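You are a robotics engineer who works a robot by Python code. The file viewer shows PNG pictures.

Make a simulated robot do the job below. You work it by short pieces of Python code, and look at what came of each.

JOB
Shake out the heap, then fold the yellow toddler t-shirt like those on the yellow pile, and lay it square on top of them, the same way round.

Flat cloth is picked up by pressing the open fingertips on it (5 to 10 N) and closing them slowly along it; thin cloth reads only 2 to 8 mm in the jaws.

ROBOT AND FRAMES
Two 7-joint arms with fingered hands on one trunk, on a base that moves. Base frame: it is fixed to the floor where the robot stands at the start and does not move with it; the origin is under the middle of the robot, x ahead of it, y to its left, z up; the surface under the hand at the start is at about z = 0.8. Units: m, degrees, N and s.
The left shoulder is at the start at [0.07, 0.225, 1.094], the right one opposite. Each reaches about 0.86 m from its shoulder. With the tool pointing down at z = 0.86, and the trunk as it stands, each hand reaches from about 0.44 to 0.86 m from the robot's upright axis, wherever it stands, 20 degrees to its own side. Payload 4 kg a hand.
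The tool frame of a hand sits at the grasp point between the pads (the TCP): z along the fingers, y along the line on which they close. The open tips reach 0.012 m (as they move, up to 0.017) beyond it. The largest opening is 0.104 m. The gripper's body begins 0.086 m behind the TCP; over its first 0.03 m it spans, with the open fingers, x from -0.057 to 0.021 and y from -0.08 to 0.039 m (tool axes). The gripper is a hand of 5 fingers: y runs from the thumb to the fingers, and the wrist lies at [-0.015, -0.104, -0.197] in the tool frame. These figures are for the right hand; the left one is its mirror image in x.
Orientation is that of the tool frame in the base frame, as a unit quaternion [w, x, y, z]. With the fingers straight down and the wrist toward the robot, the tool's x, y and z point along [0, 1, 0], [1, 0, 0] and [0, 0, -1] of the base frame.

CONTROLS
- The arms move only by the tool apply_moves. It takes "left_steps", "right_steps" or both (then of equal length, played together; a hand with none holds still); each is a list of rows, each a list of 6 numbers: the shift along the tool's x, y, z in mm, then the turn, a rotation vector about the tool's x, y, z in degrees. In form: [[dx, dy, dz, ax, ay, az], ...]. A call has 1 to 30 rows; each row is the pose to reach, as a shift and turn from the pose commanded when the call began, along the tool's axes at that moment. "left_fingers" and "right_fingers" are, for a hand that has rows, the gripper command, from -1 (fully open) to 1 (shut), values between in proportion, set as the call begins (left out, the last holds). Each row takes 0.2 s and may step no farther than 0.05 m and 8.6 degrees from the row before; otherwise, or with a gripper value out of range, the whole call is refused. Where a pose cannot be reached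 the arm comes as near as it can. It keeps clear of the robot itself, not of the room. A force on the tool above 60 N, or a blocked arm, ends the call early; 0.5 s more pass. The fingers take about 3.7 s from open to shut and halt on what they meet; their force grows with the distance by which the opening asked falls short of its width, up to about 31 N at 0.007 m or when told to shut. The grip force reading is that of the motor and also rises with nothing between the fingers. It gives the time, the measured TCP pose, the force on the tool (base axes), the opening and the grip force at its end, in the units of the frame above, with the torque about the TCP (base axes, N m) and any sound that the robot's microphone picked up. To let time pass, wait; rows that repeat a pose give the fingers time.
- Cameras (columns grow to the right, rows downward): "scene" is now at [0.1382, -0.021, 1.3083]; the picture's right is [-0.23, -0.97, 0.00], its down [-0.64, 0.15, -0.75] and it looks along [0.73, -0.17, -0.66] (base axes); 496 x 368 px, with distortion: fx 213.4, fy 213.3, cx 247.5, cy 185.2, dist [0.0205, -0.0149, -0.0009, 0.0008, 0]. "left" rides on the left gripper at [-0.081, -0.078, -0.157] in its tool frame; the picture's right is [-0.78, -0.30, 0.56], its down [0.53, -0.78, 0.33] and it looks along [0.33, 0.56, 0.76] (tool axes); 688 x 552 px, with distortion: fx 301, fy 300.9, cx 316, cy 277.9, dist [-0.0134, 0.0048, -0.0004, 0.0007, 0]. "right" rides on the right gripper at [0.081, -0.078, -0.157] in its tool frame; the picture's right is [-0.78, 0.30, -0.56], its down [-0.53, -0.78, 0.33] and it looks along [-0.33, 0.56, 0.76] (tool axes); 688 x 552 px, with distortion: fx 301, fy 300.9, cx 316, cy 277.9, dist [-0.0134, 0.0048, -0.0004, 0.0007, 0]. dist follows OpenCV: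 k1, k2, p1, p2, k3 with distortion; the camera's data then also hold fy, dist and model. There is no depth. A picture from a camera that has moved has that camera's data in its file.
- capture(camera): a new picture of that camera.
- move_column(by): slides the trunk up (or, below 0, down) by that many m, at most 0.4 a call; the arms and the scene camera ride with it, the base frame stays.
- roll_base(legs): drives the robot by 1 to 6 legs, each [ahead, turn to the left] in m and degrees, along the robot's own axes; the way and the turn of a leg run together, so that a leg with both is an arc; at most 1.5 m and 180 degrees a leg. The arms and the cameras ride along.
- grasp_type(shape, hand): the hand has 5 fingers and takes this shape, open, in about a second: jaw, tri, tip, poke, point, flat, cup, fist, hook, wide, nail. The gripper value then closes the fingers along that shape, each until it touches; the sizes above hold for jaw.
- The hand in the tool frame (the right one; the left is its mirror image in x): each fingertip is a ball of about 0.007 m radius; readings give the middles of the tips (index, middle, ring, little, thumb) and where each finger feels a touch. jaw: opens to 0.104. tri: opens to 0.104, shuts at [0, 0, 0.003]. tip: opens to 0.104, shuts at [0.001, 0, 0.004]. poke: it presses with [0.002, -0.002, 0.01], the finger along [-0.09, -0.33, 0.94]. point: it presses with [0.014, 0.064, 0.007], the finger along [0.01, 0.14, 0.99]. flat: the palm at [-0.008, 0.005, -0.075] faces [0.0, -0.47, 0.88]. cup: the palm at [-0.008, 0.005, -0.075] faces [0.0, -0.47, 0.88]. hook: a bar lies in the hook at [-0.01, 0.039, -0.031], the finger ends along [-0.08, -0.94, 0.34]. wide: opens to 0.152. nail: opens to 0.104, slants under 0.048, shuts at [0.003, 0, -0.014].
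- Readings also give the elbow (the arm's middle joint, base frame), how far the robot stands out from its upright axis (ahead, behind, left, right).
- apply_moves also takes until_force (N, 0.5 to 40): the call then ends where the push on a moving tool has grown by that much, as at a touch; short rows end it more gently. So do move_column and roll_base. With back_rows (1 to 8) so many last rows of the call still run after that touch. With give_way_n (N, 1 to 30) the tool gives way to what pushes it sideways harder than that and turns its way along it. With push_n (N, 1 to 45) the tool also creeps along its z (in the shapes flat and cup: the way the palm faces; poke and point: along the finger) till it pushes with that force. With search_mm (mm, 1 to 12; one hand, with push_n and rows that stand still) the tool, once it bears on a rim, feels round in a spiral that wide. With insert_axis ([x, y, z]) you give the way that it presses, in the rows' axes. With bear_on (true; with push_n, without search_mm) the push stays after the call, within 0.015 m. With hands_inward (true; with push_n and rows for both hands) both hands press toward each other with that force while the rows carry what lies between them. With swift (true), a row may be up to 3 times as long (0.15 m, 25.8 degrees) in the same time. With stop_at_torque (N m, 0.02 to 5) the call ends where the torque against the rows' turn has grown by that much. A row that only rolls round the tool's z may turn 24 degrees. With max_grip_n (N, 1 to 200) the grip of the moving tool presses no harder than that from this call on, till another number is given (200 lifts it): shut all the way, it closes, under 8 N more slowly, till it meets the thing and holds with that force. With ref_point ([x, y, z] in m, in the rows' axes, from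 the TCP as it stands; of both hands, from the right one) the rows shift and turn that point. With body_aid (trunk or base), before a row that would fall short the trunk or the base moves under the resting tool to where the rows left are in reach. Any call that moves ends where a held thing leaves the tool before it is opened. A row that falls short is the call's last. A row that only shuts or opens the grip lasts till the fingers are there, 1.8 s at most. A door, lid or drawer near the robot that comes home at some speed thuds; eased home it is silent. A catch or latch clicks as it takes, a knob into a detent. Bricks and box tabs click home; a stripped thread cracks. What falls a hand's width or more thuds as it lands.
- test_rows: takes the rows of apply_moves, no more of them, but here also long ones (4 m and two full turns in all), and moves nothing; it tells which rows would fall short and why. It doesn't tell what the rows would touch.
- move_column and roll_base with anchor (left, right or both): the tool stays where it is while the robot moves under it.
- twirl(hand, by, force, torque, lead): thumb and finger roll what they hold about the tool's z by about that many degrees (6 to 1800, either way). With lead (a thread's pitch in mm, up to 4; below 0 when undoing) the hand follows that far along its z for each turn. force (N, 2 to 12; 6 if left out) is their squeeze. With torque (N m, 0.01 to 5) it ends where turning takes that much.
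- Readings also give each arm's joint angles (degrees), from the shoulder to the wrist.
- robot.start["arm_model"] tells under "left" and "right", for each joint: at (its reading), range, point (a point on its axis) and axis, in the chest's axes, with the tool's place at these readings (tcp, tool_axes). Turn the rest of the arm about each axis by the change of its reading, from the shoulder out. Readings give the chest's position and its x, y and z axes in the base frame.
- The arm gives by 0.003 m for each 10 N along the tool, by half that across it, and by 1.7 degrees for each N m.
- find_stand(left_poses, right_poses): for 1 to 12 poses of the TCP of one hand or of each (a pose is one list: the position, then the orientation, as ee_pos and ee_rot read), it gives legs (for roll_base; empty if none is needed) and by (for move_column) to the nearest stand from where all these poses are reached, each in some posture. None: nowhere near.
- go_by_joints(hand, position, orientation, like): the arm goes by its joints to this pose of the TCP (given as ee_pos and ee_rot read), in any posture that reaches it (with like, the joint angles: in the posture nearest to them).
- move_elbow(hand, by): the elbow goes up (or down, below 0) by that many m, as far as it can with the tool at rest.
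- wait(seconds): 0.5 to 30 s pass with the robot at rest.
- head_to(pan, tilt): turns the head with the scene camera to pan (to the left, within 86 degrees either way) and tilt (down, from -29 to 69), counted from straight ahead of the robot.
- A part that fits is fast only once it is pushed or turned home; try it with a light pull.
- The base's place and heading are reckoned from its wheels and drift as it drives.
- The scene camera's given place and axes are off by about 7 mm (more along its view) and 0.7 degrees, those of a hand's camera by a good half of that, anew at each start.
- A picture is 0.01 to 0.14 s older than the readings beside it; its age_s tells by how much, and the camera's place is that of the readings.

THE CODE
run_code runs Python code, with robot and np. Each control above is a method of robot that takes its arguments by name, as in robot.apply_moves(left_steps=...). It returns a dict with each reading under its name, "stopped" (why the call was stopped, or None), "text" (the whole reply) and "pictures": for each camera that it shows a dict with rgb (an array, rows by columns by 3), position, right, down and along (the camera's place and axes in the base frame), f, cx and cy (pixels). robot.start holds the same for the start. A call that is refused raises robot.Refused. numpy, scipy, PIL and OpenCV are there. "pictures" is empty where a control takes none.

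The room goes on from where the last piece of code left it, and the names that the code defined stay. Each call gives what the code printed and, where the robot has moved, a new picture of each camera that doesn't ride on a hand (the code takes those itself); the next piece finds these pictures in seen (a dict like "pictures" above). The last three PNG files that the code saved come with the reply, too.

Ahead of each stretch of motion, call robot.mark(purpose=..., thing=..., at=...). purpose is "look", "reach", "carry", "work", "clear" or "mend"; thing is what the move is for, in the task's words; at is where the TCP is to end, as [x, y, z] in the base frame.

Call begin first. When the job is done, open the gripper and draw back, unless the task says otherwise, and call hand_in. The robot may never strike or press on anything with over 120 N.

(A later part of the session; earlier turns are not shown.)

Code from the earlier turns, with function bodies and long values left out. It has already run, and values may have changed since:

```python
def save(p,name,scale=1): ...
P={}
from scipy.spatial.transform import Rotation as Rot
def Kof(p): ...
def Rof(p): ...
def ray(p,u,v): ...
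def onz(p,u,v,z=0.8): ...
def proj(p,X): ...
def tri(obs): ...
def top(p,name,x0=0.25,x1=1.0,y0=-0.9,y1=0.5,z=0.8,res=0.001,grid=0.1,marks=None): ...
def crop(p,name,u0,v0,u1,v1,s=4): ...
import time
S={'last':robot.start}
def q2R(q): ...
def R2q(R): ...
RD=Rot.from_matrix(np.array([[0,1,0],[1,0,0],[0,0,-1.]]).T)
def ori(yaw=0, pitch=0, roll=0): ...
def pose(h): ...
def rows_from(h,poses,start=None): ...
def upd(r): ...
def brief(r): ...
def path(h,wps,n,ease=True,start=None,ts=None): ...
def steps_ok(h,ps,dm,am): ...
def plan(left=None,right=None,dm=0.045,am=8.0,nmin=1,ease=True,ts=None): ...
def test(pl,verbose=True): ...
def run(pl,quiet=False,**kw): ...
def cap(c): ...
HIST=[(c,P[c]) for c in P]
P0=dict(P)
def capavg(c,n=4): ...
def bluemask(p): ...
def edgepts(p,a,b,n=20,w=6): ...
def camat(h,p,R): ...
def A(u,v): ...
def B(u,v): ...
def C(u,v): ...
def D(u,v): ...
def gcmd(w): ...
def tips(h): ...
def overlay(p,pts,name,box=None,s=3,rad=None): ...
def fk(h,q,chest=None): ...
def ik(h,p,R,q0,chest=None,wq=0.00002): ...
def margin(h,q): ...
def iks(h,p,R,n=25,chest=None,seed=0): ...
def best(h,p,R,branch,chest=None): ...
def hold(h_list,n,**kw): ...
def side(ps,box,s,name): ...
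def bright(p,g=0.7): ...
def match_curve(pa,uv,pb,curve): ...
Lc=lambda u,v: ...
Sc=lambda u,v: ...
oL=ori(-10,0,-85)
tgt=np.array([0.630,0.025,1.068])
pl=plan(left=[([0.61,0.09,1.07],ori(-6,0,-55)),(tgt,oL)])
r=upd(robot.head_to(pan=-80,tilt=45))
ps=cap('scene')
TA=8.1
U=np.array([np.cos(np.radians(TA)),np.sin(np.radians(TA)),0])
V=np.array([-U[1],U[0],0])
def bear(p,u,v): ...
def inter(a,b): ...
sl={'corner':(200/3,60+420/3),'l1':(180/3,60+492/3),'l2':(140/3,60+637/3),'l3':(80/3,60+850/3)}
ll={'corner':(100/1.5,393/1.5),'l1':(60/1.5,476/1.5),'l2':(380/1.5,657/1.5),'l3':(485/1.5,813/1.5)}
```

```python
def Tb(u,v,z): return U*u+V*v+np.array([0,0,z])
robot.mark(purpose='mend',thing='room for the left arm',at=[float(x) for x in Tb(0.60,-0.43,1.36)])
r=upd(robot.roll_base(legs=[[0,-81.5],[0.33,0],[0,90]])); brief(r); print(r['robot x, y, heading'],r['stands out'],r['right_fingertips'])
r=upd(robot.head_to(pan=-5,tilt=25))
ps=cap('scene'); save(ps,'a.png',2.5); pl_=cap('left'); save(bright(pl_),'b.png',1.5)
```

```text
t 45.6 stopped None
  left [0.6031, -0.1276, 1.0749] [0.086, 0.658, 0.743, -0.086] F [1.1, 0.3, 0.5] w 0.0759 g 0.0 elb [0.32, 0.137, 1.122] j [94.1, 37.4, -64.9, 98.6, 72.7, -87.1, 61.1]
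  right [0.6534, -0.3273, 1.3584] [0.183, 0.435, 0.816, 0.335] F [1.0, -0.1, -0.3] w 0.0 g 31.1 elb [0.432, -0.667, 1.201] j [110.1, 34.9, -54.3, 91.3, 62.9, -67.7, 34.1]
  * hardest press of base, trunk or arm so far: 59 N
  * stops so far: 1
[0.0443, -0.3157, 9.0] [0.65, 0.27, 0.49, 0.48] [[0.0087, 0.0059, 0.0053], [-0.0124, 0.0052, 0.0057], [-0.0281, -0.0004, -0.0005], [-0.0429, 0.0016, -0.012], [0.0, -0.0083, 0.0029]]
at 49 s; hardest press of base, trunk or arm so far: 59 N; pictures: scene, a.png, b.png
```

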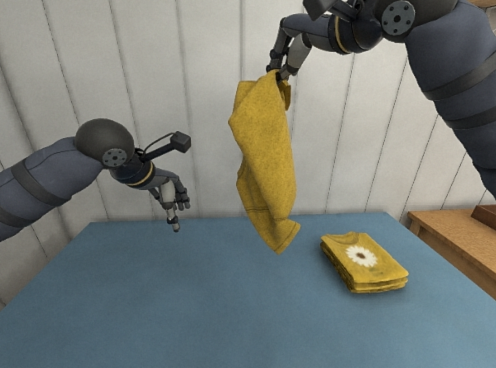

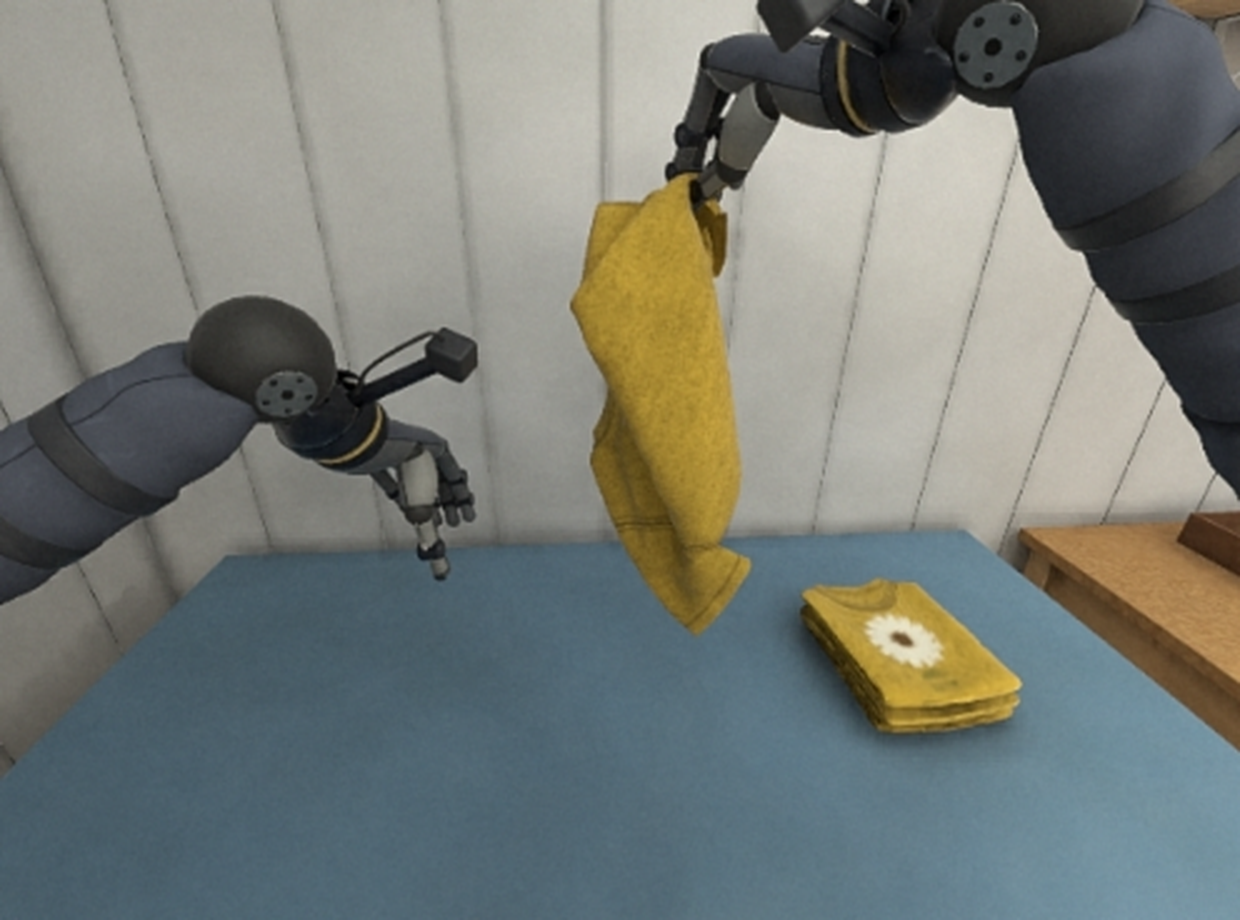

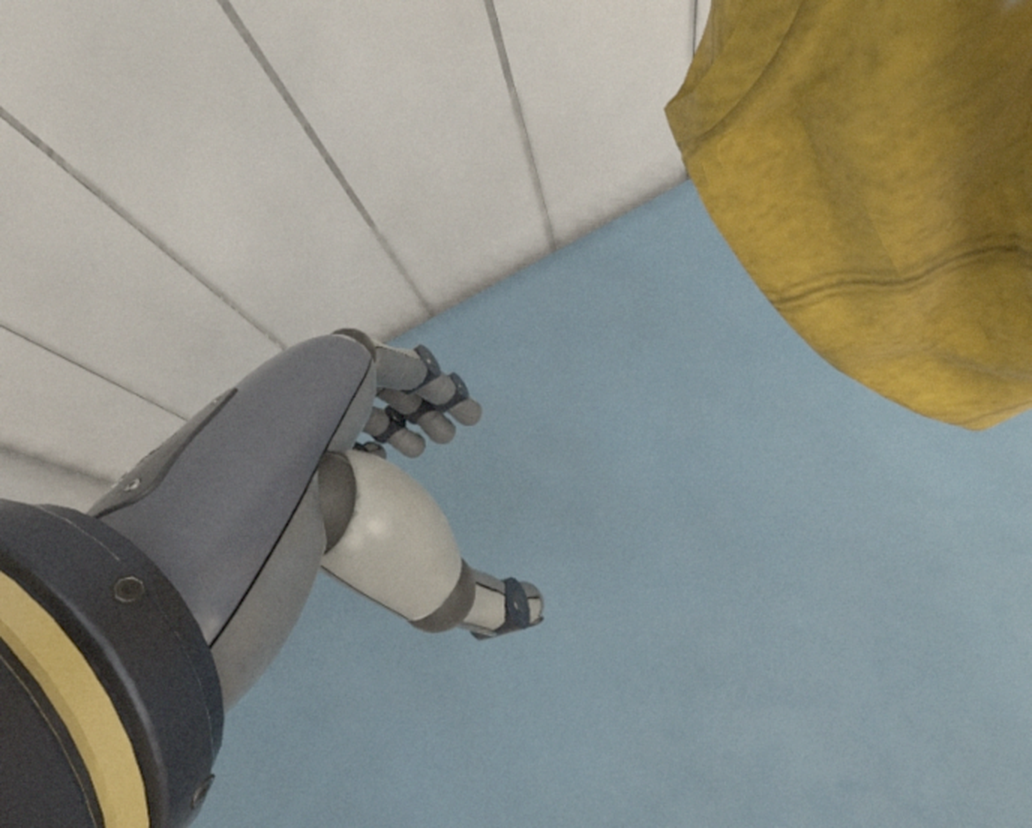

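```python
FO=np.array([0.0443,-0.3157,0.]); FRt=Rot.from_euler('z',9.0,degrees=True)
def toW(p): return FRt.inv().apply(np.array(p,float)-FO)
def toB(p): return FRt.apply(np.array(p,float))+FO
def pose(h):
    r=S['last']; return toW(r[h+'_ee_pos']),FRt.inv()*q2R(r[h+'_ee_rot'])
def camW(p):
    q=dict(p); q['position']=toW(p['position'])
    for k in('right','down','along'): q[k]=FRt.inv().apply(np.array(p[k],float))
    return q
def cap(c,n=1):
    ps=[robot.capture(camera=c)['pictures'][c] for _ in range(n)]
    p=camW(ps[-1]); p['rgb']=np.mean([q['rgb'].astype(float) for q in ps],0).astype(np.uint8); P[c]=p; HIST.append((c,p)); return p
def chestW():
    return toW(S['last']['chest position']),FRt.inv().as_matrix()@np.array(S['last']['chest axes']).T
_fk=fk
def fk(h,q,chest=None): return _fk(h,q,chest or CH)
CH=chestW()
def mark(purpose,thing,at): robot.mark(purpose=purpose,thing=thing,at=[round(float(v),4) for v in toB(at)])
def ypr(R):
    M=R*RD.inv(); a=M.as_euler('ZYX',degrees=True); return np.round([a[0],-a[1],a[2]],1)
def brief(r):
    print('t',r['clock'],'stopped',r['stopped'])
    for h in('left','right'):
        p,R=pose(h); ft=np.array(r[h+'_fingertips'])
        print(' ',h,p.round(4),ypr(R),'F',FRt.inv().apply(r[h+'_ft_force']).round(1),'w',r[h+'_width'],'gap %.4f'%(ft[:2,1].mean()-ft[4,1]),'g',r[h+'_gripper_force'],'elb',toW(r[h+'_elbow']).round(2),'j',np.round(r[h+'_joint angles']).astype(int))
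    known=('clock','left_','right_','trunk','robot x','stands','chest','head','hardest','stops so','left joints','right joints')
    for l in r['text'].split('\n'):
        if not l.startswith(known) or 'touch' in l: print('  *',l)
def test(pl,verbose=True):
    n=len(next(iter(pl.values()))); idx=list(range(n)) if n<=30 else [int(round(i)) for i in np.linspace(0,n-1,30)]
    r=robot.test_rows(**{h+'_steps':rows_from(h,[ps[i] for i in idx]) for h,ps in pl.items()})
    if verbose: print(n,'rows:',[l for l in r['text'].split('\n') if 'fingertips' not in l])
    return r['text'].startswith('every row is in reach')
print(ypr(ori(10,20,30)),CH)
pS4=cap('scene',2); pL4=cap('left')
print(tri([(pS4,616/2.5,525/2.5),(pL4,776/1.5,304/1.5)]))
tgt=np.array([0.630,0.02,1.068])
pl=plan(left=[([0.612,0.08,1.07],ori(-6,0,-55)),(tgt,oL)])
if test(pl):
    mark('reach','yellow t-shirt',tgt)
    run(pl)
    pL5=cap('left'); pS5=cap('scene')
    overlay(bright(pL5),np.r_[tips('left'),[[0.622,-0.04,1.055]]],'a.png',None,2)
```

```text
[10. 20. 30.] (array([ 6.05499507e-04, -5.76570640e-03,  1.09420000e+00]), array([[ 1.00001993e+00,  3.78417219e-03,  2.96306502e-04],
       [-3.78417219e-03,  1.00001993e+00, -4.69303395e-05],
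       [-3.00000000e-04,  0.00000000e+00,  1.00000000e+00]]))
(array([ 0.60846786, -0.05681326,  1.05290746]), [0.0023886914192366004, 0.0023886914192366303])
11 rows: ['every row is in reach']
t 51.4 stopped None
  left [0.6299 0.0201 1.0681] [ -9.8   0.1 -85.1] F [1.7 1.1 0.6] w 0.0759 gap 0.0897 g 0.0 elb [0.32 0.39 0.95] j [ 57  33 -41  88 105 -39  46]
  right [ 0.5994 -0.1063  1.3586] [25.1 44.8 -0.4] F [ 1.1 -0.2 -0.2] w 0.0 gap 0.0138 g 31.4 elb [ 0.33 -0.41  1.2 ] j [110  35 -54  91  63 -68  34]
at 52 s; hardest press of base, trunk or arm so far: 59 N; pictures: scene, a.png
```

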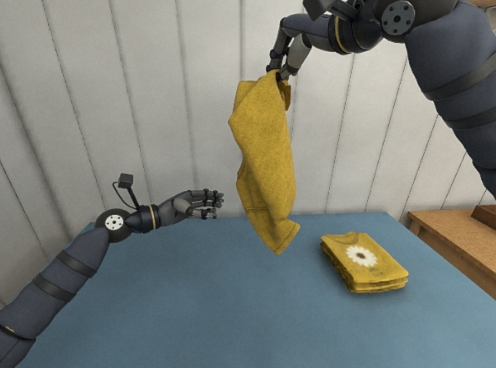

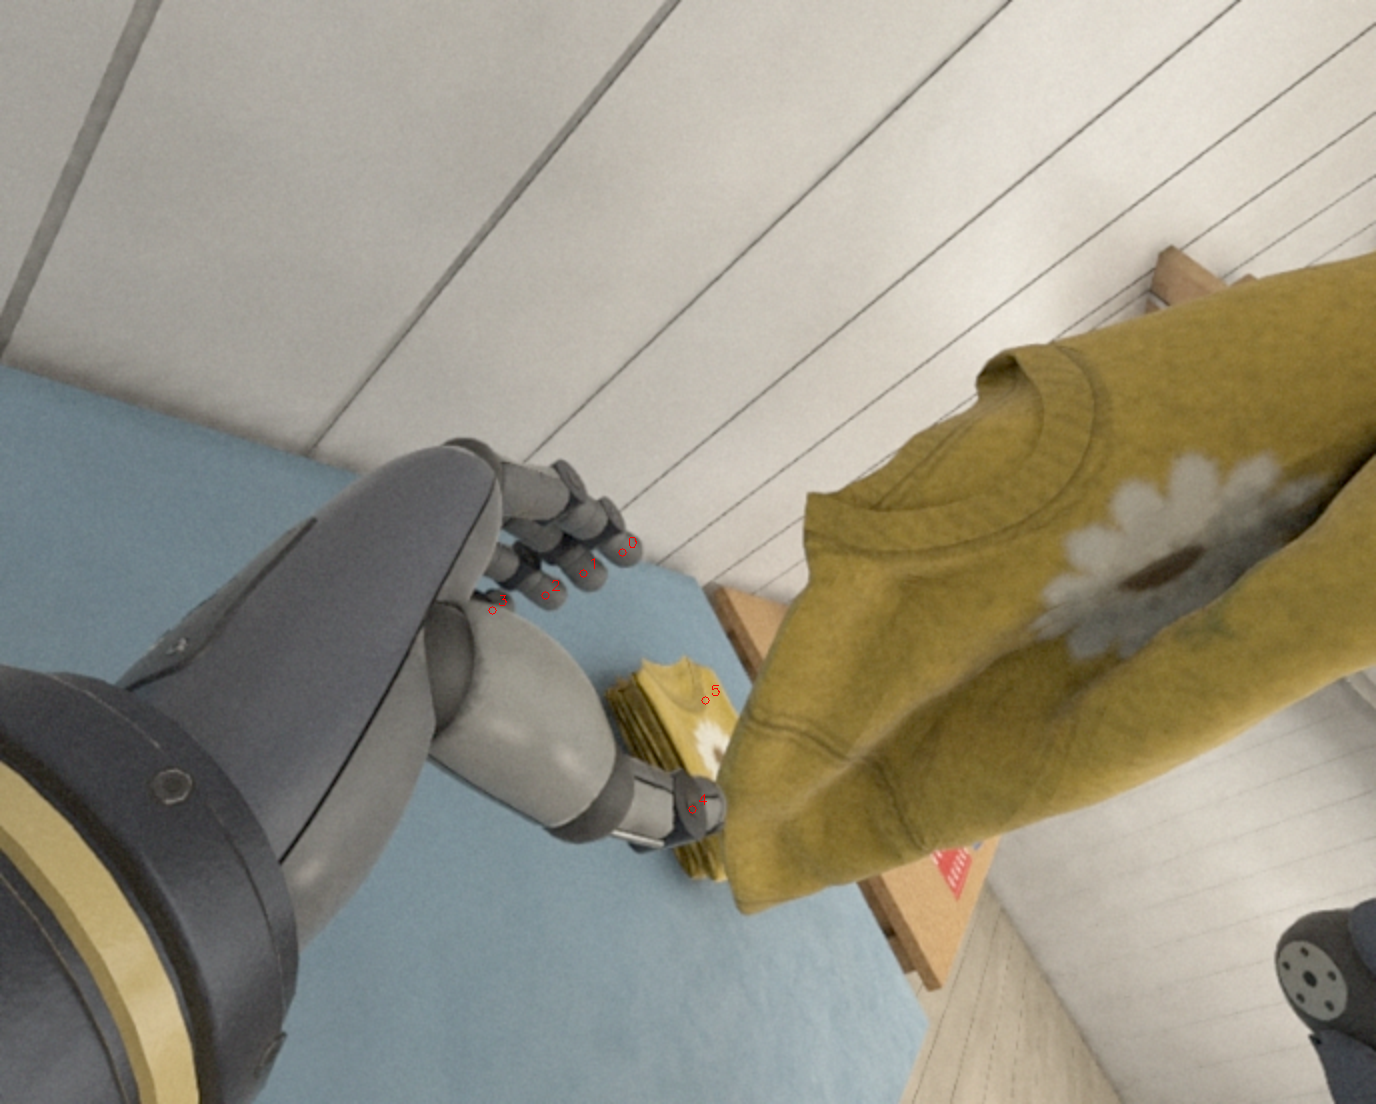

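```python
for nm,o in [('seam top',[(pL5,745/2,717/2),(pL4,776/1.5,304/1.5),(pS5,616/2.5,525/2.5)]),('seam top L',[(pL5,745/2,717/2),(pL4,776/1.5,304/1.5)]),
 ('collar',[(pL5,806/2,493/2),(pL4,665/1.5,108/1.5)]),('collar st',[(pL5,806/2,540/2),(pL4,682/1.5,150/1.5)]),('seam in',[(pL5,855/2,762/2),(pL4,900/1.5,283/1.5)]),('tip',[(pL5,743/2,913/2),(pL4,975/1.5,430/1.5),(pS5,695/2.5,633/2.5)])]:
    X,e=tri(o); print(nm,X.round(4),np.round(e,4))
```

```text
seam top [ 0.6085 -0.0569  1.0559] [0.0043 0.0007 0.0046]
seam top L [ 0.609  -0.0567  1.0588] [0.0019 0.0019]
collar [ 0.6675 -0.0391  1.1318] [0.0011 0.0011]
collar st [ 0.6514 -0.0365  1.1229] [0.0007 0.0007]
seam in [ 0.5771 -0.0742  1.0854] [0.0003 0.0003]
tip [ 0.5363 -0.1259  0.9756] [0.0031 0.0015 0.0041]
at 52 s; hardest press of base, trunk or arm so far: 59 N; pictures: none, as the robot has not moved
```

```python
tR=np.array([0.615,-0.115,1.41]); tL=np.array([0.615,0.005,1.105]); oL=ori(-20,0,-97)
pl=plan(left=[(tL,oL)],right=[(tR,ori(65,45))],am=4.5)
if test(pl):
    mark('reach','yellow t-shirt',tL)
    run(pl)
    time.sleep(1.5)
    pL6=cap('left'); pS6=cap('scene'); pR6=cap('right')
    overlay(bright(pL6),tips('left'),'a.png',(200,60,688,500),2.5); crop(bright(pS6),'b.png',170,20,340,260,5)
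```

```text
11 rows: ['every row is in reach']
t 54.8 stopped None
  left [0.6156 0.0051 1.1047] [-19.9   0.1 -97. ] F [1.2 1.4 0.6] w 0.0759 gap 0.0897 g 0.1 elb [0.33 0.35 0.94] j [ 55  25 -34  81 118 -47  37]
  right [ 0.6149 -0.1153  1.41  ] [65.  45.2 -0.2] F [0.2 2.1 0. ] w 0.0 gap 0.0137 g 31.2 elb [ 0.35 -0.34  1.23] j [112  21 -36  44 105 -77 -28]
at 56 s; hardest press of base, trunk or arm so far: 59 N; pictures: scene, a.png, b.png
```

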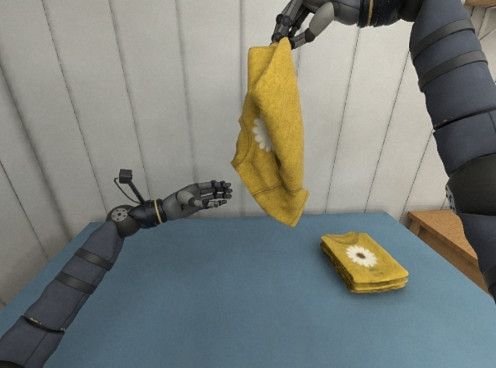

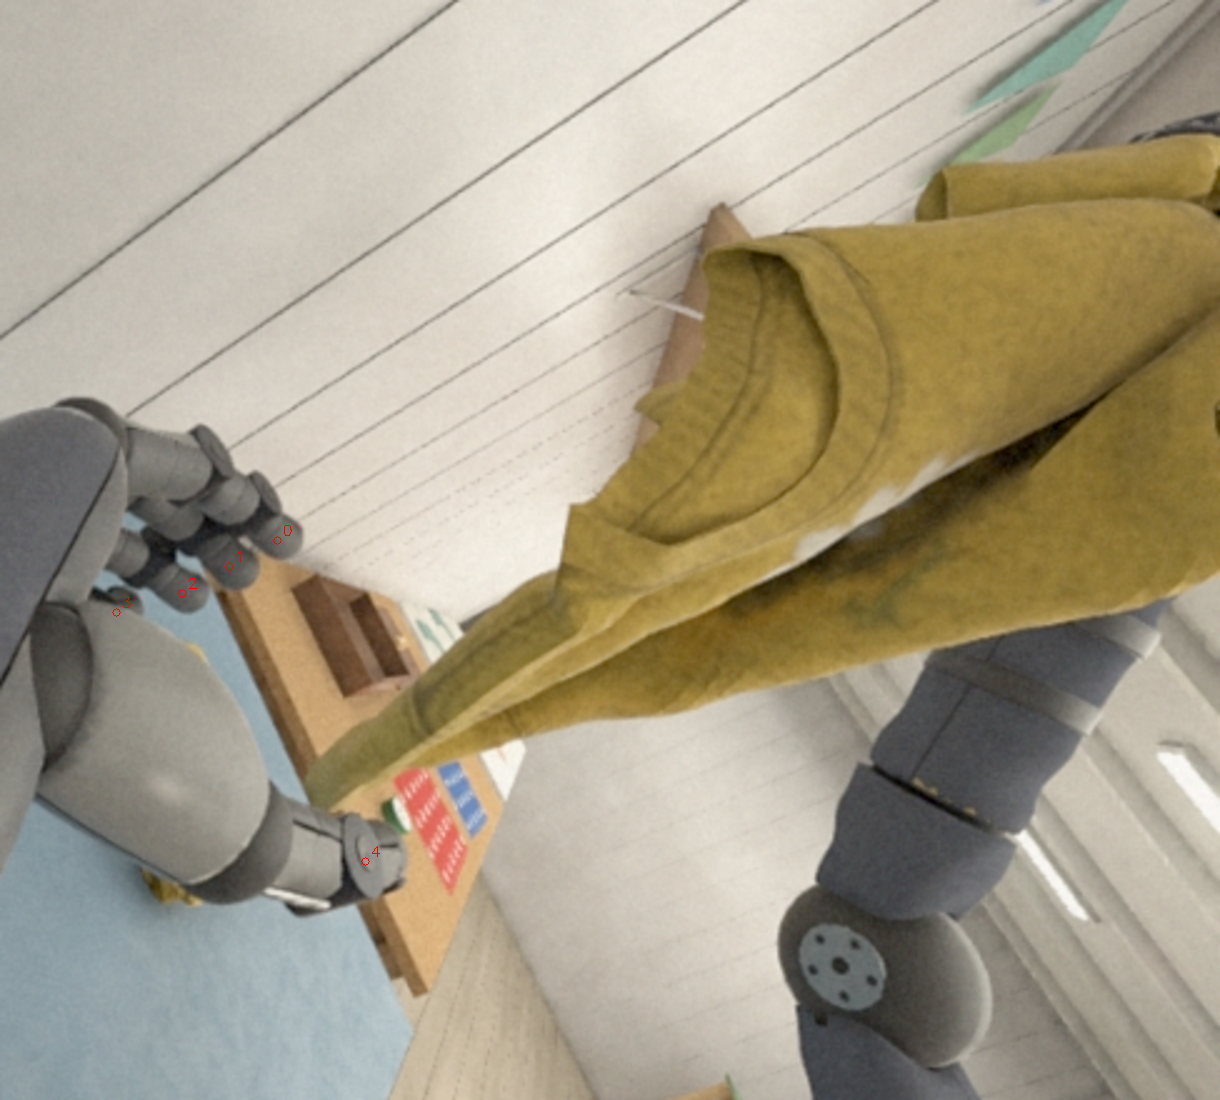

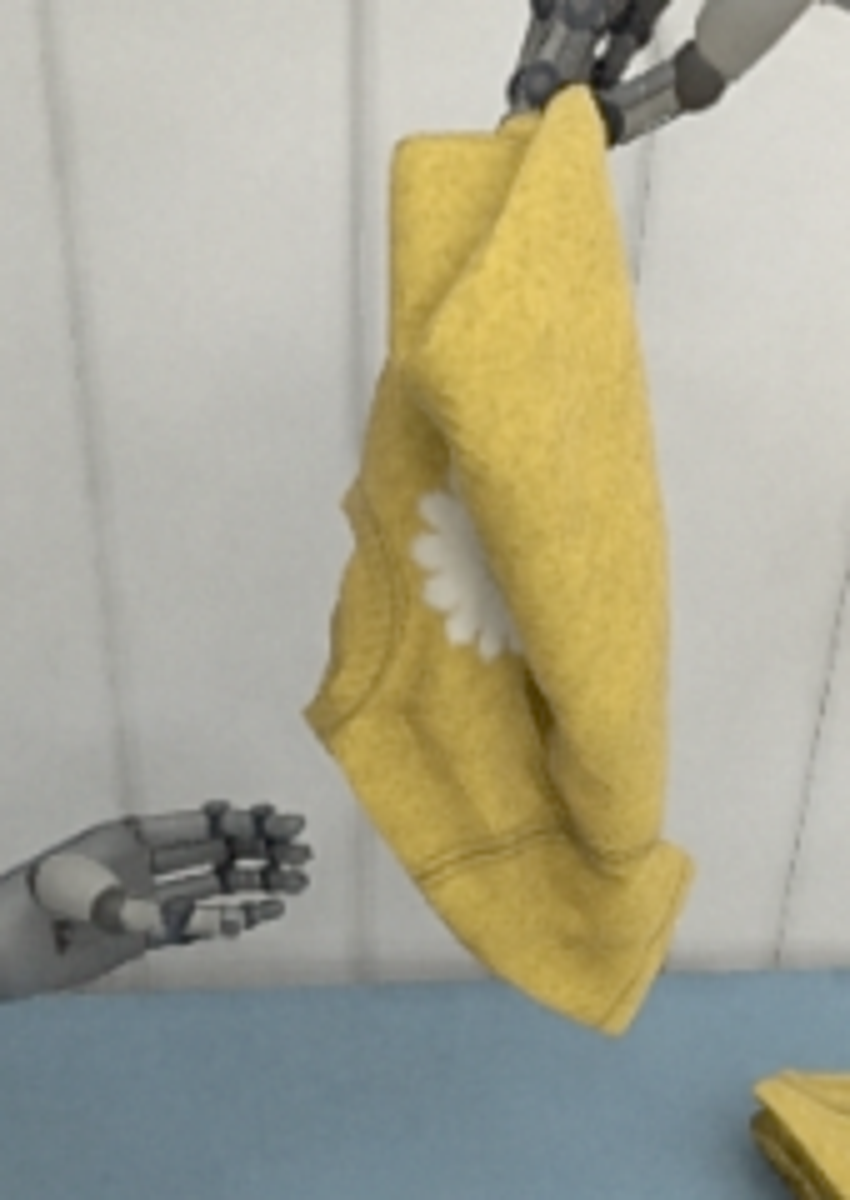

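```python
pL6b=cap('left'); print('motion',np.abs(pL6b['rgb'].astype(int)-pL6['rgb']).mean())
Lc=lambda u,v:(200+u/2.5,60+v/2.5); Sc=lambda u,v:(170+u/5,20+v/5)
X={}
for nm,a,b in [('seam',(413,705),(418,882)),('collar',(570,505),(303,712)),('collar2',(637,405),(342,507)),('tip',(310,790),(622,1035)),('pit',(520,735),(625,872))]:
    X[nm],e=tri([(pL6,*Lc(*a)),(pS6,*Sc(*b))]); print(nm,X[nm].round(4),np.round(e,4))
p,R=pose('left')
for k in X: print(k,R.inv().apply(X[k]-p).round(3))
```

```text
motion 2.6944207462644645
seam [ 0.5939 -0.0721  1.1056] [0.0079 0.0079]
collar [ 0.6228 -0.0191  1.1796] [0.006 0.006]
collar2 [ 0.6489 -0.0465  1.2401] [0.0215 0.0215]
tip [ 0.5797 -0.1748  1.0201] [0.0068 0.0068]
pit [ 0.562  -0.1601  1.1235] [0.0081 0.0081]
seam [0.009 0.006 0.079]
collar [-0.072  0.015  0.029]
collar2 [-0.13   0.049  0.053]
tip [0.106 0.027 0.17 ]
pit [0.003 0.006 0.174]
at 56 s; hardest press of base, trunk or arm so far: 59 N; pictures: none, as the robot has not moved
```

```python
uv=proj(pS6,tips('left')); print(((uv+0.5-[170,20])*5).round())
uv=proj(pS6,tips('right')); print(((uv+0.5-[170,20])*5).round())
overlay(bright(pS6),np.r_[tips('left'),tips('right')],'a.png',(170,20,340,260),5)
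```

```text
[[296. 808.]
 [299. 836.]
 [297. 865.]
 [278. 892.]
 [230. 900.]]
[[515.  95.]
 [533. 112.]
 [561. 114.]
 [587.  90.]
 [549. 128.]]
at 56 s; hardest press of base, trunk or arm so far: 59 N; pictures: a.png
```

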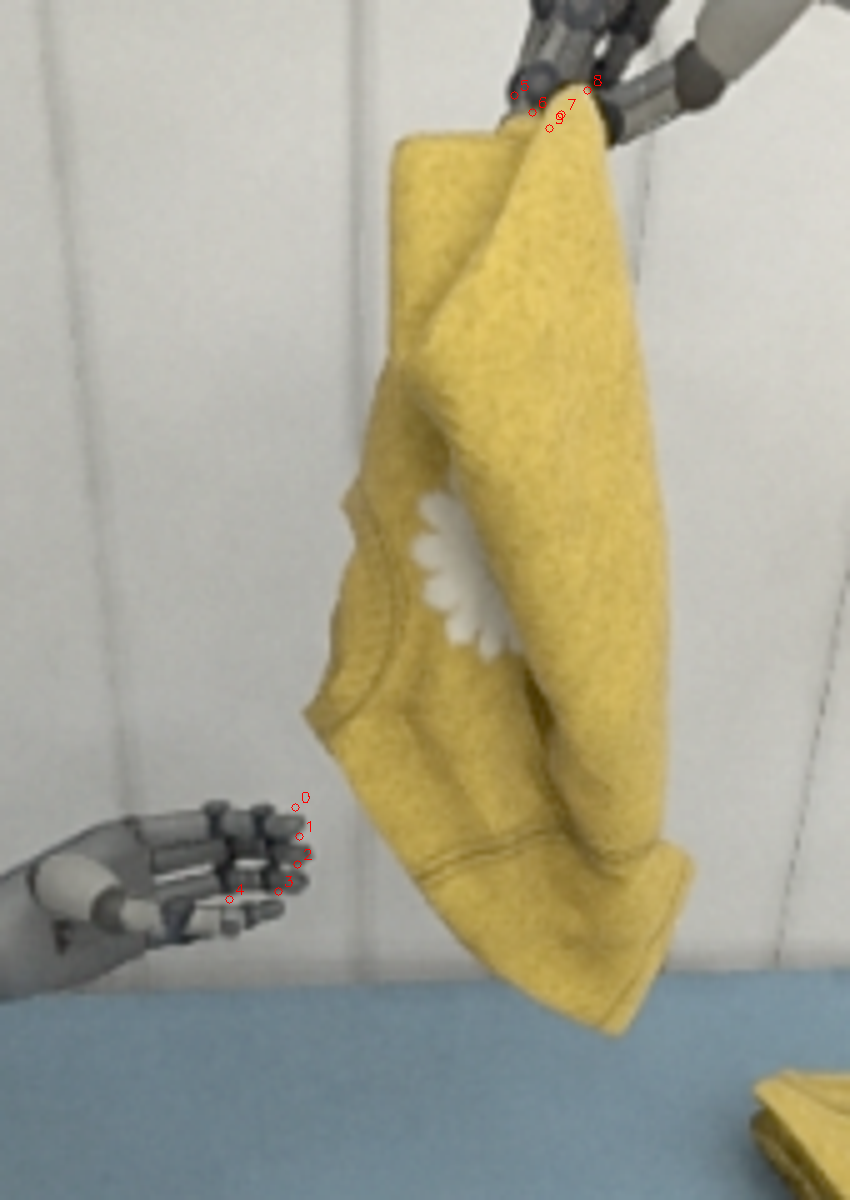

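```python
Xs,e=tri([(pL6,*Lc(413,705)),(pS6,Sc(418,882)[0]+0.5,Sc(418,882)[1]-3.9)]); print(Xs,e)
p,R=pose('left'); print(R.inv().apply(Xs-p))
tL=Xs+R.apply([-0.002,0,0.028])
mark('reach','yellow t-shirt',tL)
run(plan(left=[(tL,R)],dm=0.025),left_fingers=gcmd(0.06),quiet=True)
pa=cap('left')
r=hold(['left'],3,left_fingers=1); brief(r); print(r['left_fingertips'])
pb=cap('left')
side([bright(pa),bright(pb)],(200,190,460,450),3,'a.png')
```

```text
[ 0.59604344 -0.07287492  1.10966792] [0.0032573287648410515, 0.0032573287648408568]
[0.00485357 0.00820924 0.07993637]
t 62.4 stopped None
  left [ 0.5857 -0.098   1.1157] [-19.9   0.1 -97. ] F [1.4 0.9 0.8] w 0.0 gap 0.0081 g 30.8 elb [0.35 0.31 0.94] j [ 59  19 -44  87 107 -33  49]
  right [ 0.6151 -0.1159  1.4097] [64.8 45.1 -0.2] F [-0.1  1.7  0.4] w 0.0 gap 0.0137 g 31.2 elb [ 0.35 -0.34  1.23] j [112  21 -36  44 105 -77 -28]
[[-0.0071, 0.001, 0.0045], [0.0112, 0.0038, 0.0054], [0.0268, 0.0003, 0.0007], [0.0424, 0.0404, -0.0125], [0.0022, -0.0057, 0.0018]]
at 63 s; hardest press of base, trunk or arm so far: 59 N; pictures: scene, a.png
```

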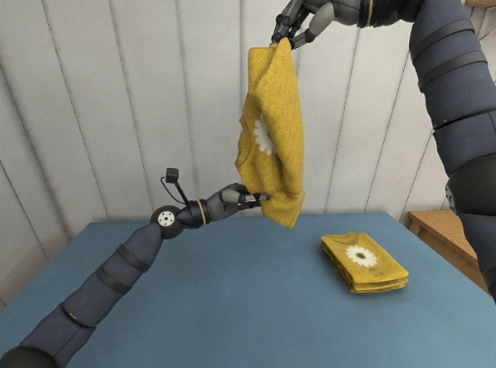

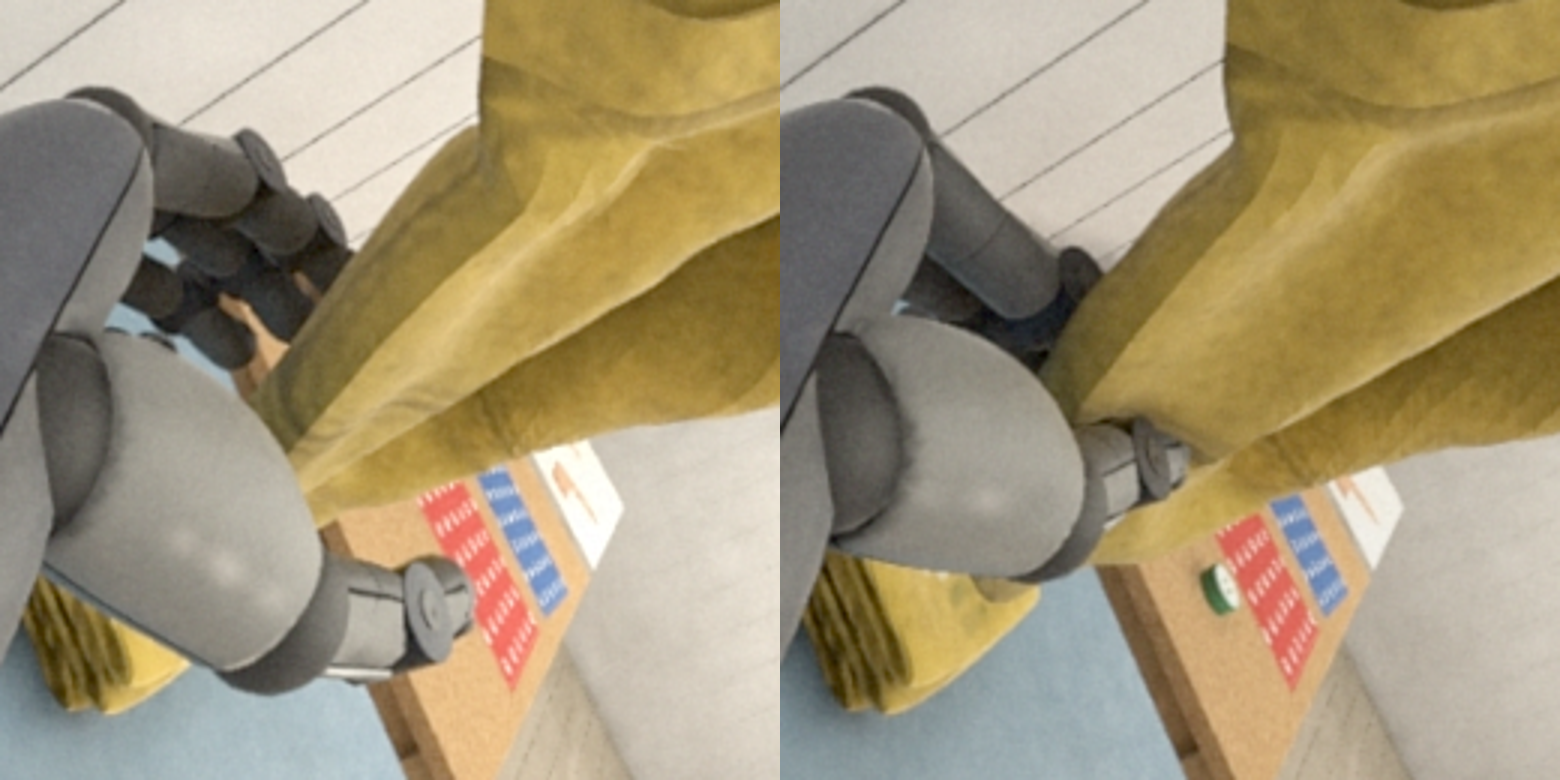

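```python
tL=np.array([0.60,0.08,1.39]); tR=np.array([0.60,-0.16,1.24])
pl=plan(left=[([0.59,0.03,1.19],ori(-15,10,-60)),(tL,ori(-10,40,0))],right=[([0.61,-0.15,1.36],ori(55,40)),(tR,ori(45,30))],ts=[0.42,1.0],dm=0.035,am=7)
print([round(float(np.linalg.norm(a[0]-b[0])),3) for a,b in zip(pl['left'],pl['right'])])
if test(pl):
    mark('work','yellow t-shirt',tL)
    r=run(pl)
    ps=cap('scene'); crop(bright(ps),'a.png',100,0,400,300,3)
```

```text
[0.291, 0.286, 0.281, 0.276, 0.271, 0.266, 0.262, 0.256, 0.249, 0.241, 0.234, 0.229, 0.225, 0.225, 0.227, 0.233, 0.24, 0.25, 0.261, 0.272, 0.283]
21 rows: ['every row is in reach']
t 70.3 stopped None
  left [0.6018 0.0797 1.3899] [-10.5  40.    0. ] F [ 1.  -0.7 -0.2] w 0.0 gap 0.0060 g 31.5 elb [0.32 0.35 1.27] j [123  26 -64  82  58 -80  44]
  right [ 0.6004 -0.1592  1.2405] [45.4 30.   0.1] F [-0.7  1.6  1.8] w 0.0 gap 0.0130 g 30.5 elb [ 0.32 -0.44  1.13] j [ 95  43 -47  87  91 -70   1]
at 70 s; hardest press of base, trunk or arm so far: 59 N; pictures: scene, a.png
```

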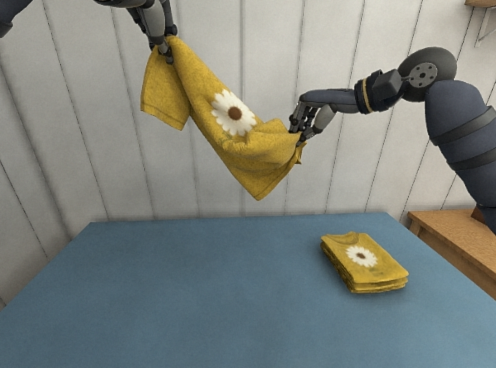

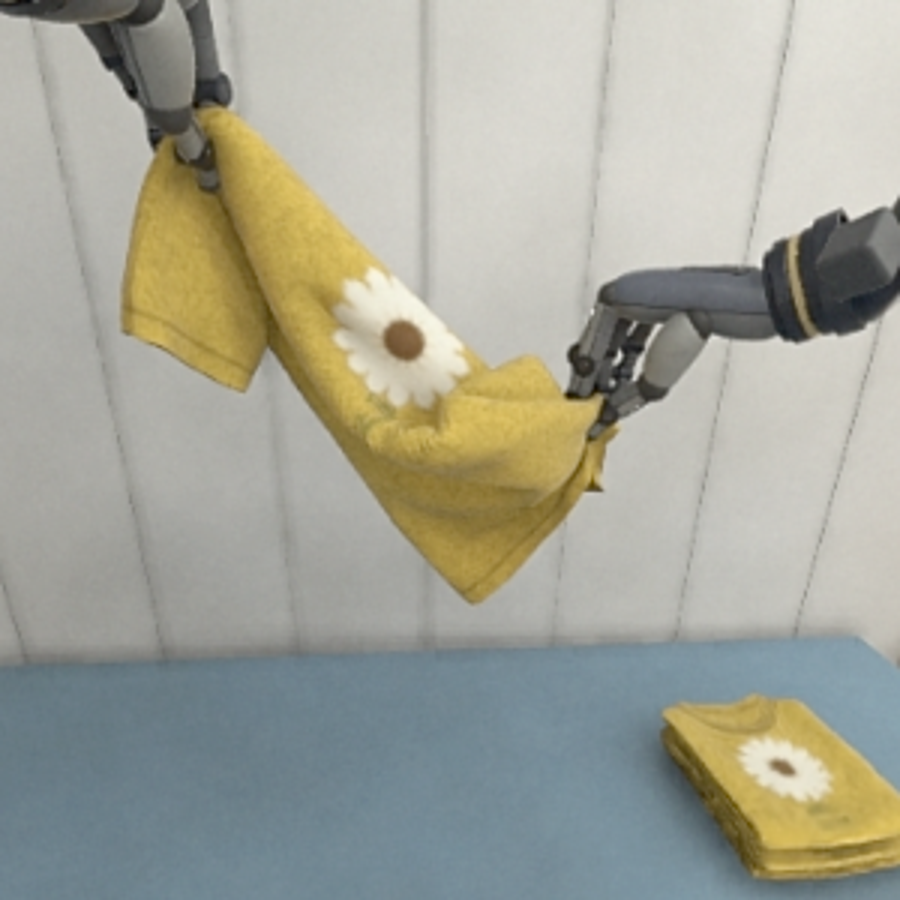

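```python
tR=np.array([0.61,-0.13,1.17])
mark('clear','yellow t-shirt',tR)
r=hold(['right'],2,right_fingers=gcmd(0.04))
pl=plan(right=[([0.605,-0.175,1.225],ori(30,20,30)),(tR,ori(12,0,80))])
if test(pl):
    r=run(pl,right_fingers=gcmd(0.075))
    time.sleep(2)
    ps=cap('scene',2); crop(bright(ps),'a.png',100,0,350,300,3.5 and 4); pr=cap('right'); save(bright(pr),'b.png',1.5); pl_=cap('left'); save(bright(pl_),'c.png',1.5)
```

```text
13 rows: ['every row is in reach']
t 74.9 stopped None
  left [0.6015 0.0798 1.3902] [-10.5  40.    0. ] F [ 1.9  0.2 -0.1] w 0.0 gap 0.0063 g 31.2 elb [0.32 0.35 1.27] j [123  26 -64  82  58 -80  44]
  right [ 0.6098 -0.1301  1.1701] [11.8 -0.  80. ] F [-0.3  1.9  3.3] w 0.0742 gap 0.0895 g 0.1 elb [ 0.31 -0.45  1.03] j [ 70  44 -40  85 116 -54  46]
at 78 s; hardest press of base, trunk or arm so far: 59 N; pictures: scene, a.png, b.png, c.png
```

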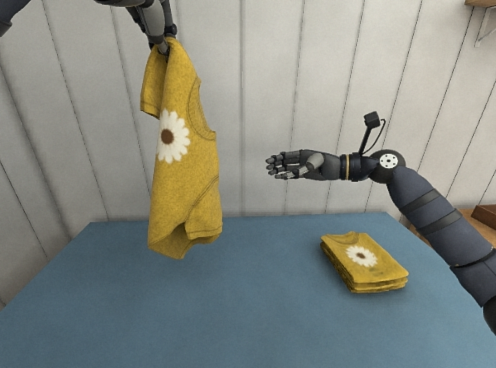

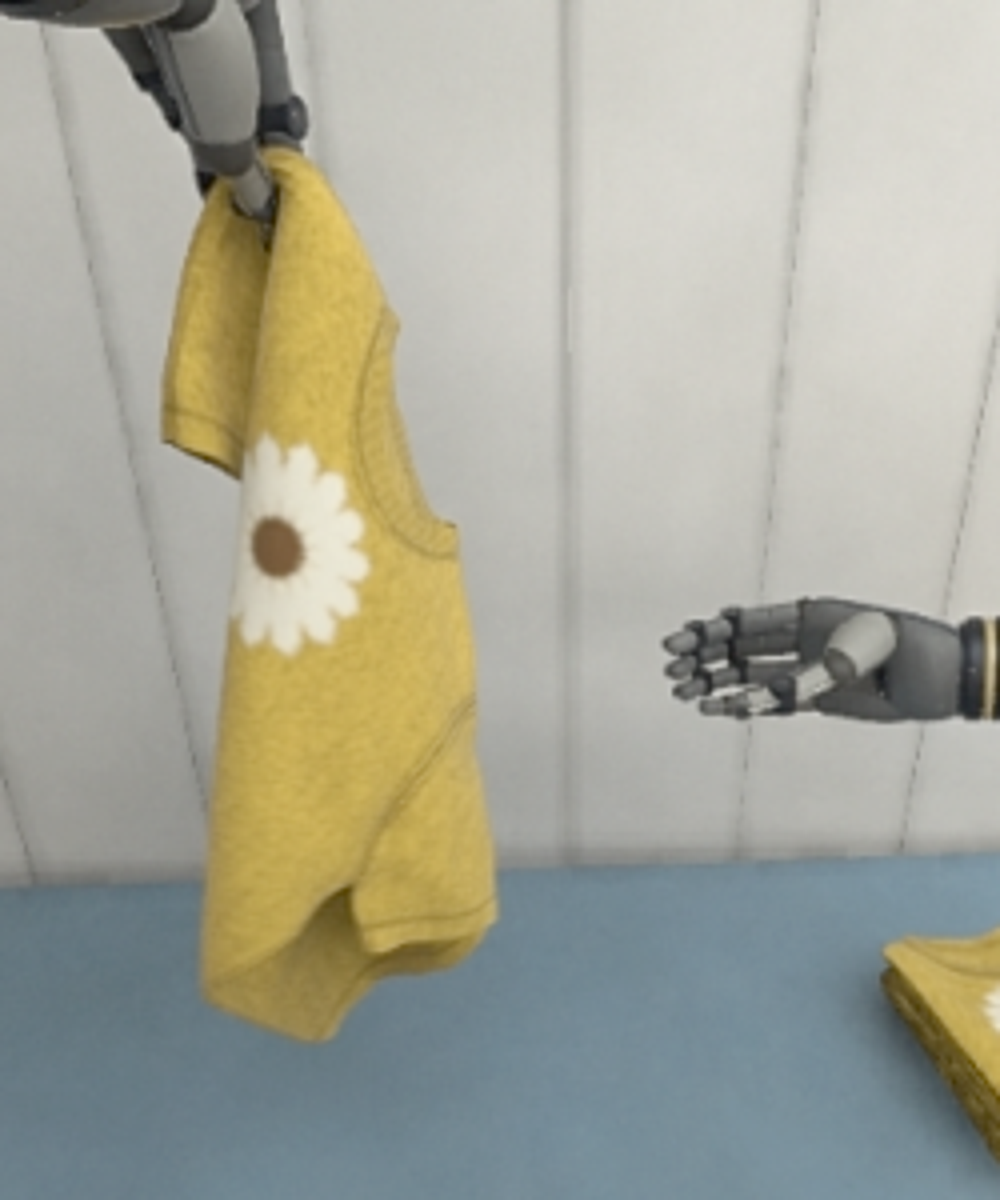

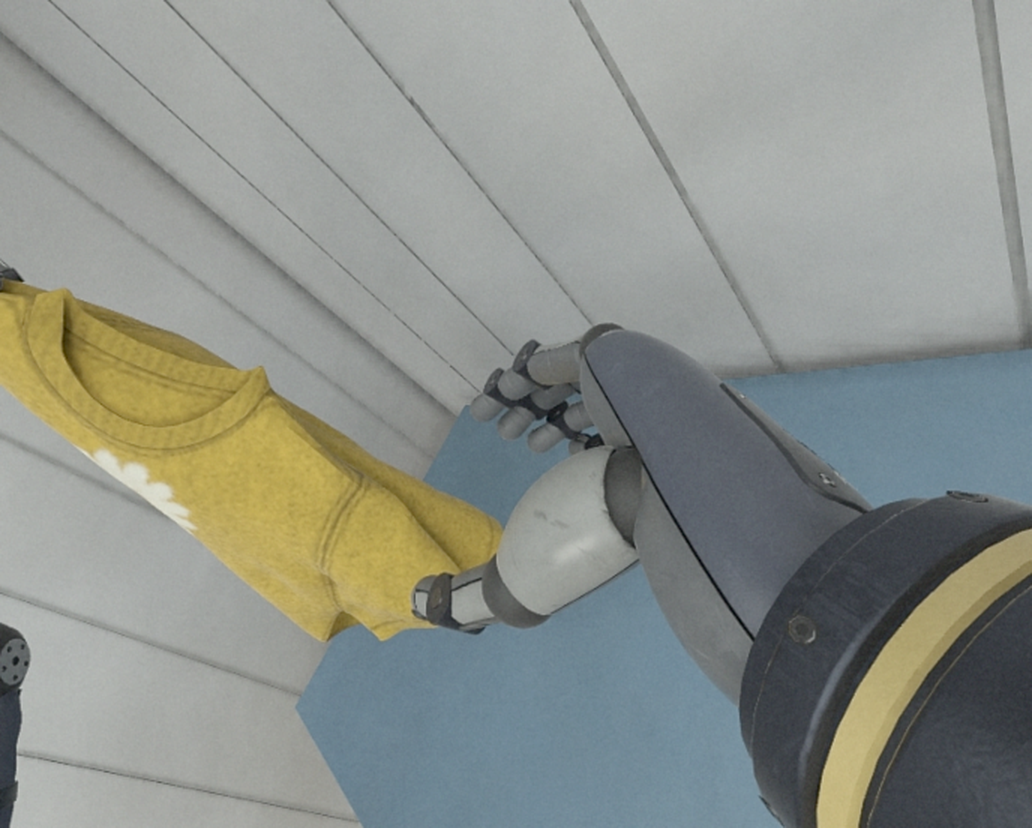

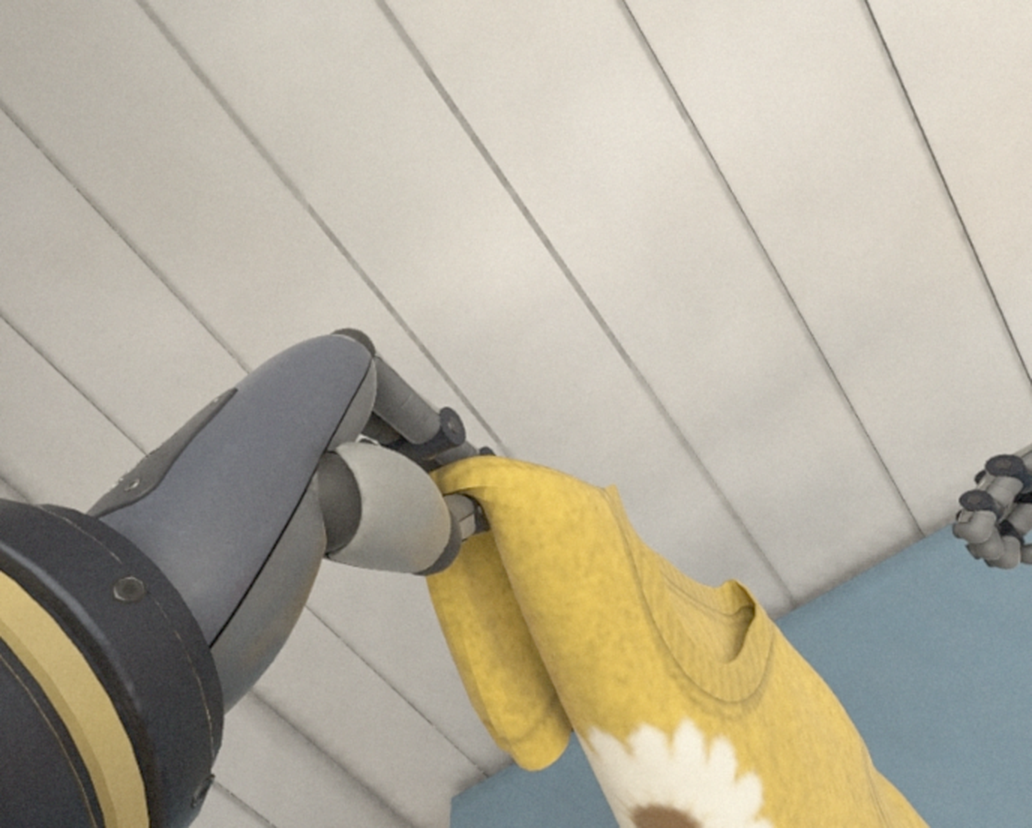

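```python
pS7,pR7,pL7=ps,pr,pl_
Sc=lambda u,v:(100+u/4,v/4-3.9)
X={}
for nm,o in [('seam',[(pR7,366/1.5,477/1.5),(pS7,*Sc(474,698)),(pL7,868/1.5,750/1.5)]),('collar',[(pR7,264/1.5,365/1.5),(pS7,*Sc(456,523)),(pL7,738/1.5,580/1.5)]),
  ('collar2',[(pR7,63/1.5,289/1.5),(pS7,*Sc(399,325)),(pL7,617/1.5,485/1.5)]),('pit',[(pR7,343/1.5,612/1.5),(pS7,*Sc(350,887))]),('cuff',[(pR7,382/1.5,641/1.5),(pS7,*Sc(372,955))]),('flower',[(pL7,665/1.5,828/1.5),(pS7,*Sc(278,545))])]:
    X[nm],e=tri(o); print(nm,X[nm].round(4),np.round(e,4))
crop(bright(pR7),'a.png',140,220,380,450,5)
```

```text
seam [0.6123 0.0088 1.1559] [0.0105 0.0018 0.0118]
collar [0.6408 0.0111 1.2515] [0.0044 0.0028 0.0045]
collar2 [0.6182 0.0314 1.3501] [0.0027 0.0029 0.0015]
pit [0.5349 0.0756 1.087 ] [0.0025 0.0025]
cuff [0.5288 0.0677 1.0468] [0.0021 0.0021]
flower [0.548  0.0905 1.2588] [0.0026 0.0026]
at 78 s; hardest press of base, trunk or arm so far: 59 N; pictures: a.png
```

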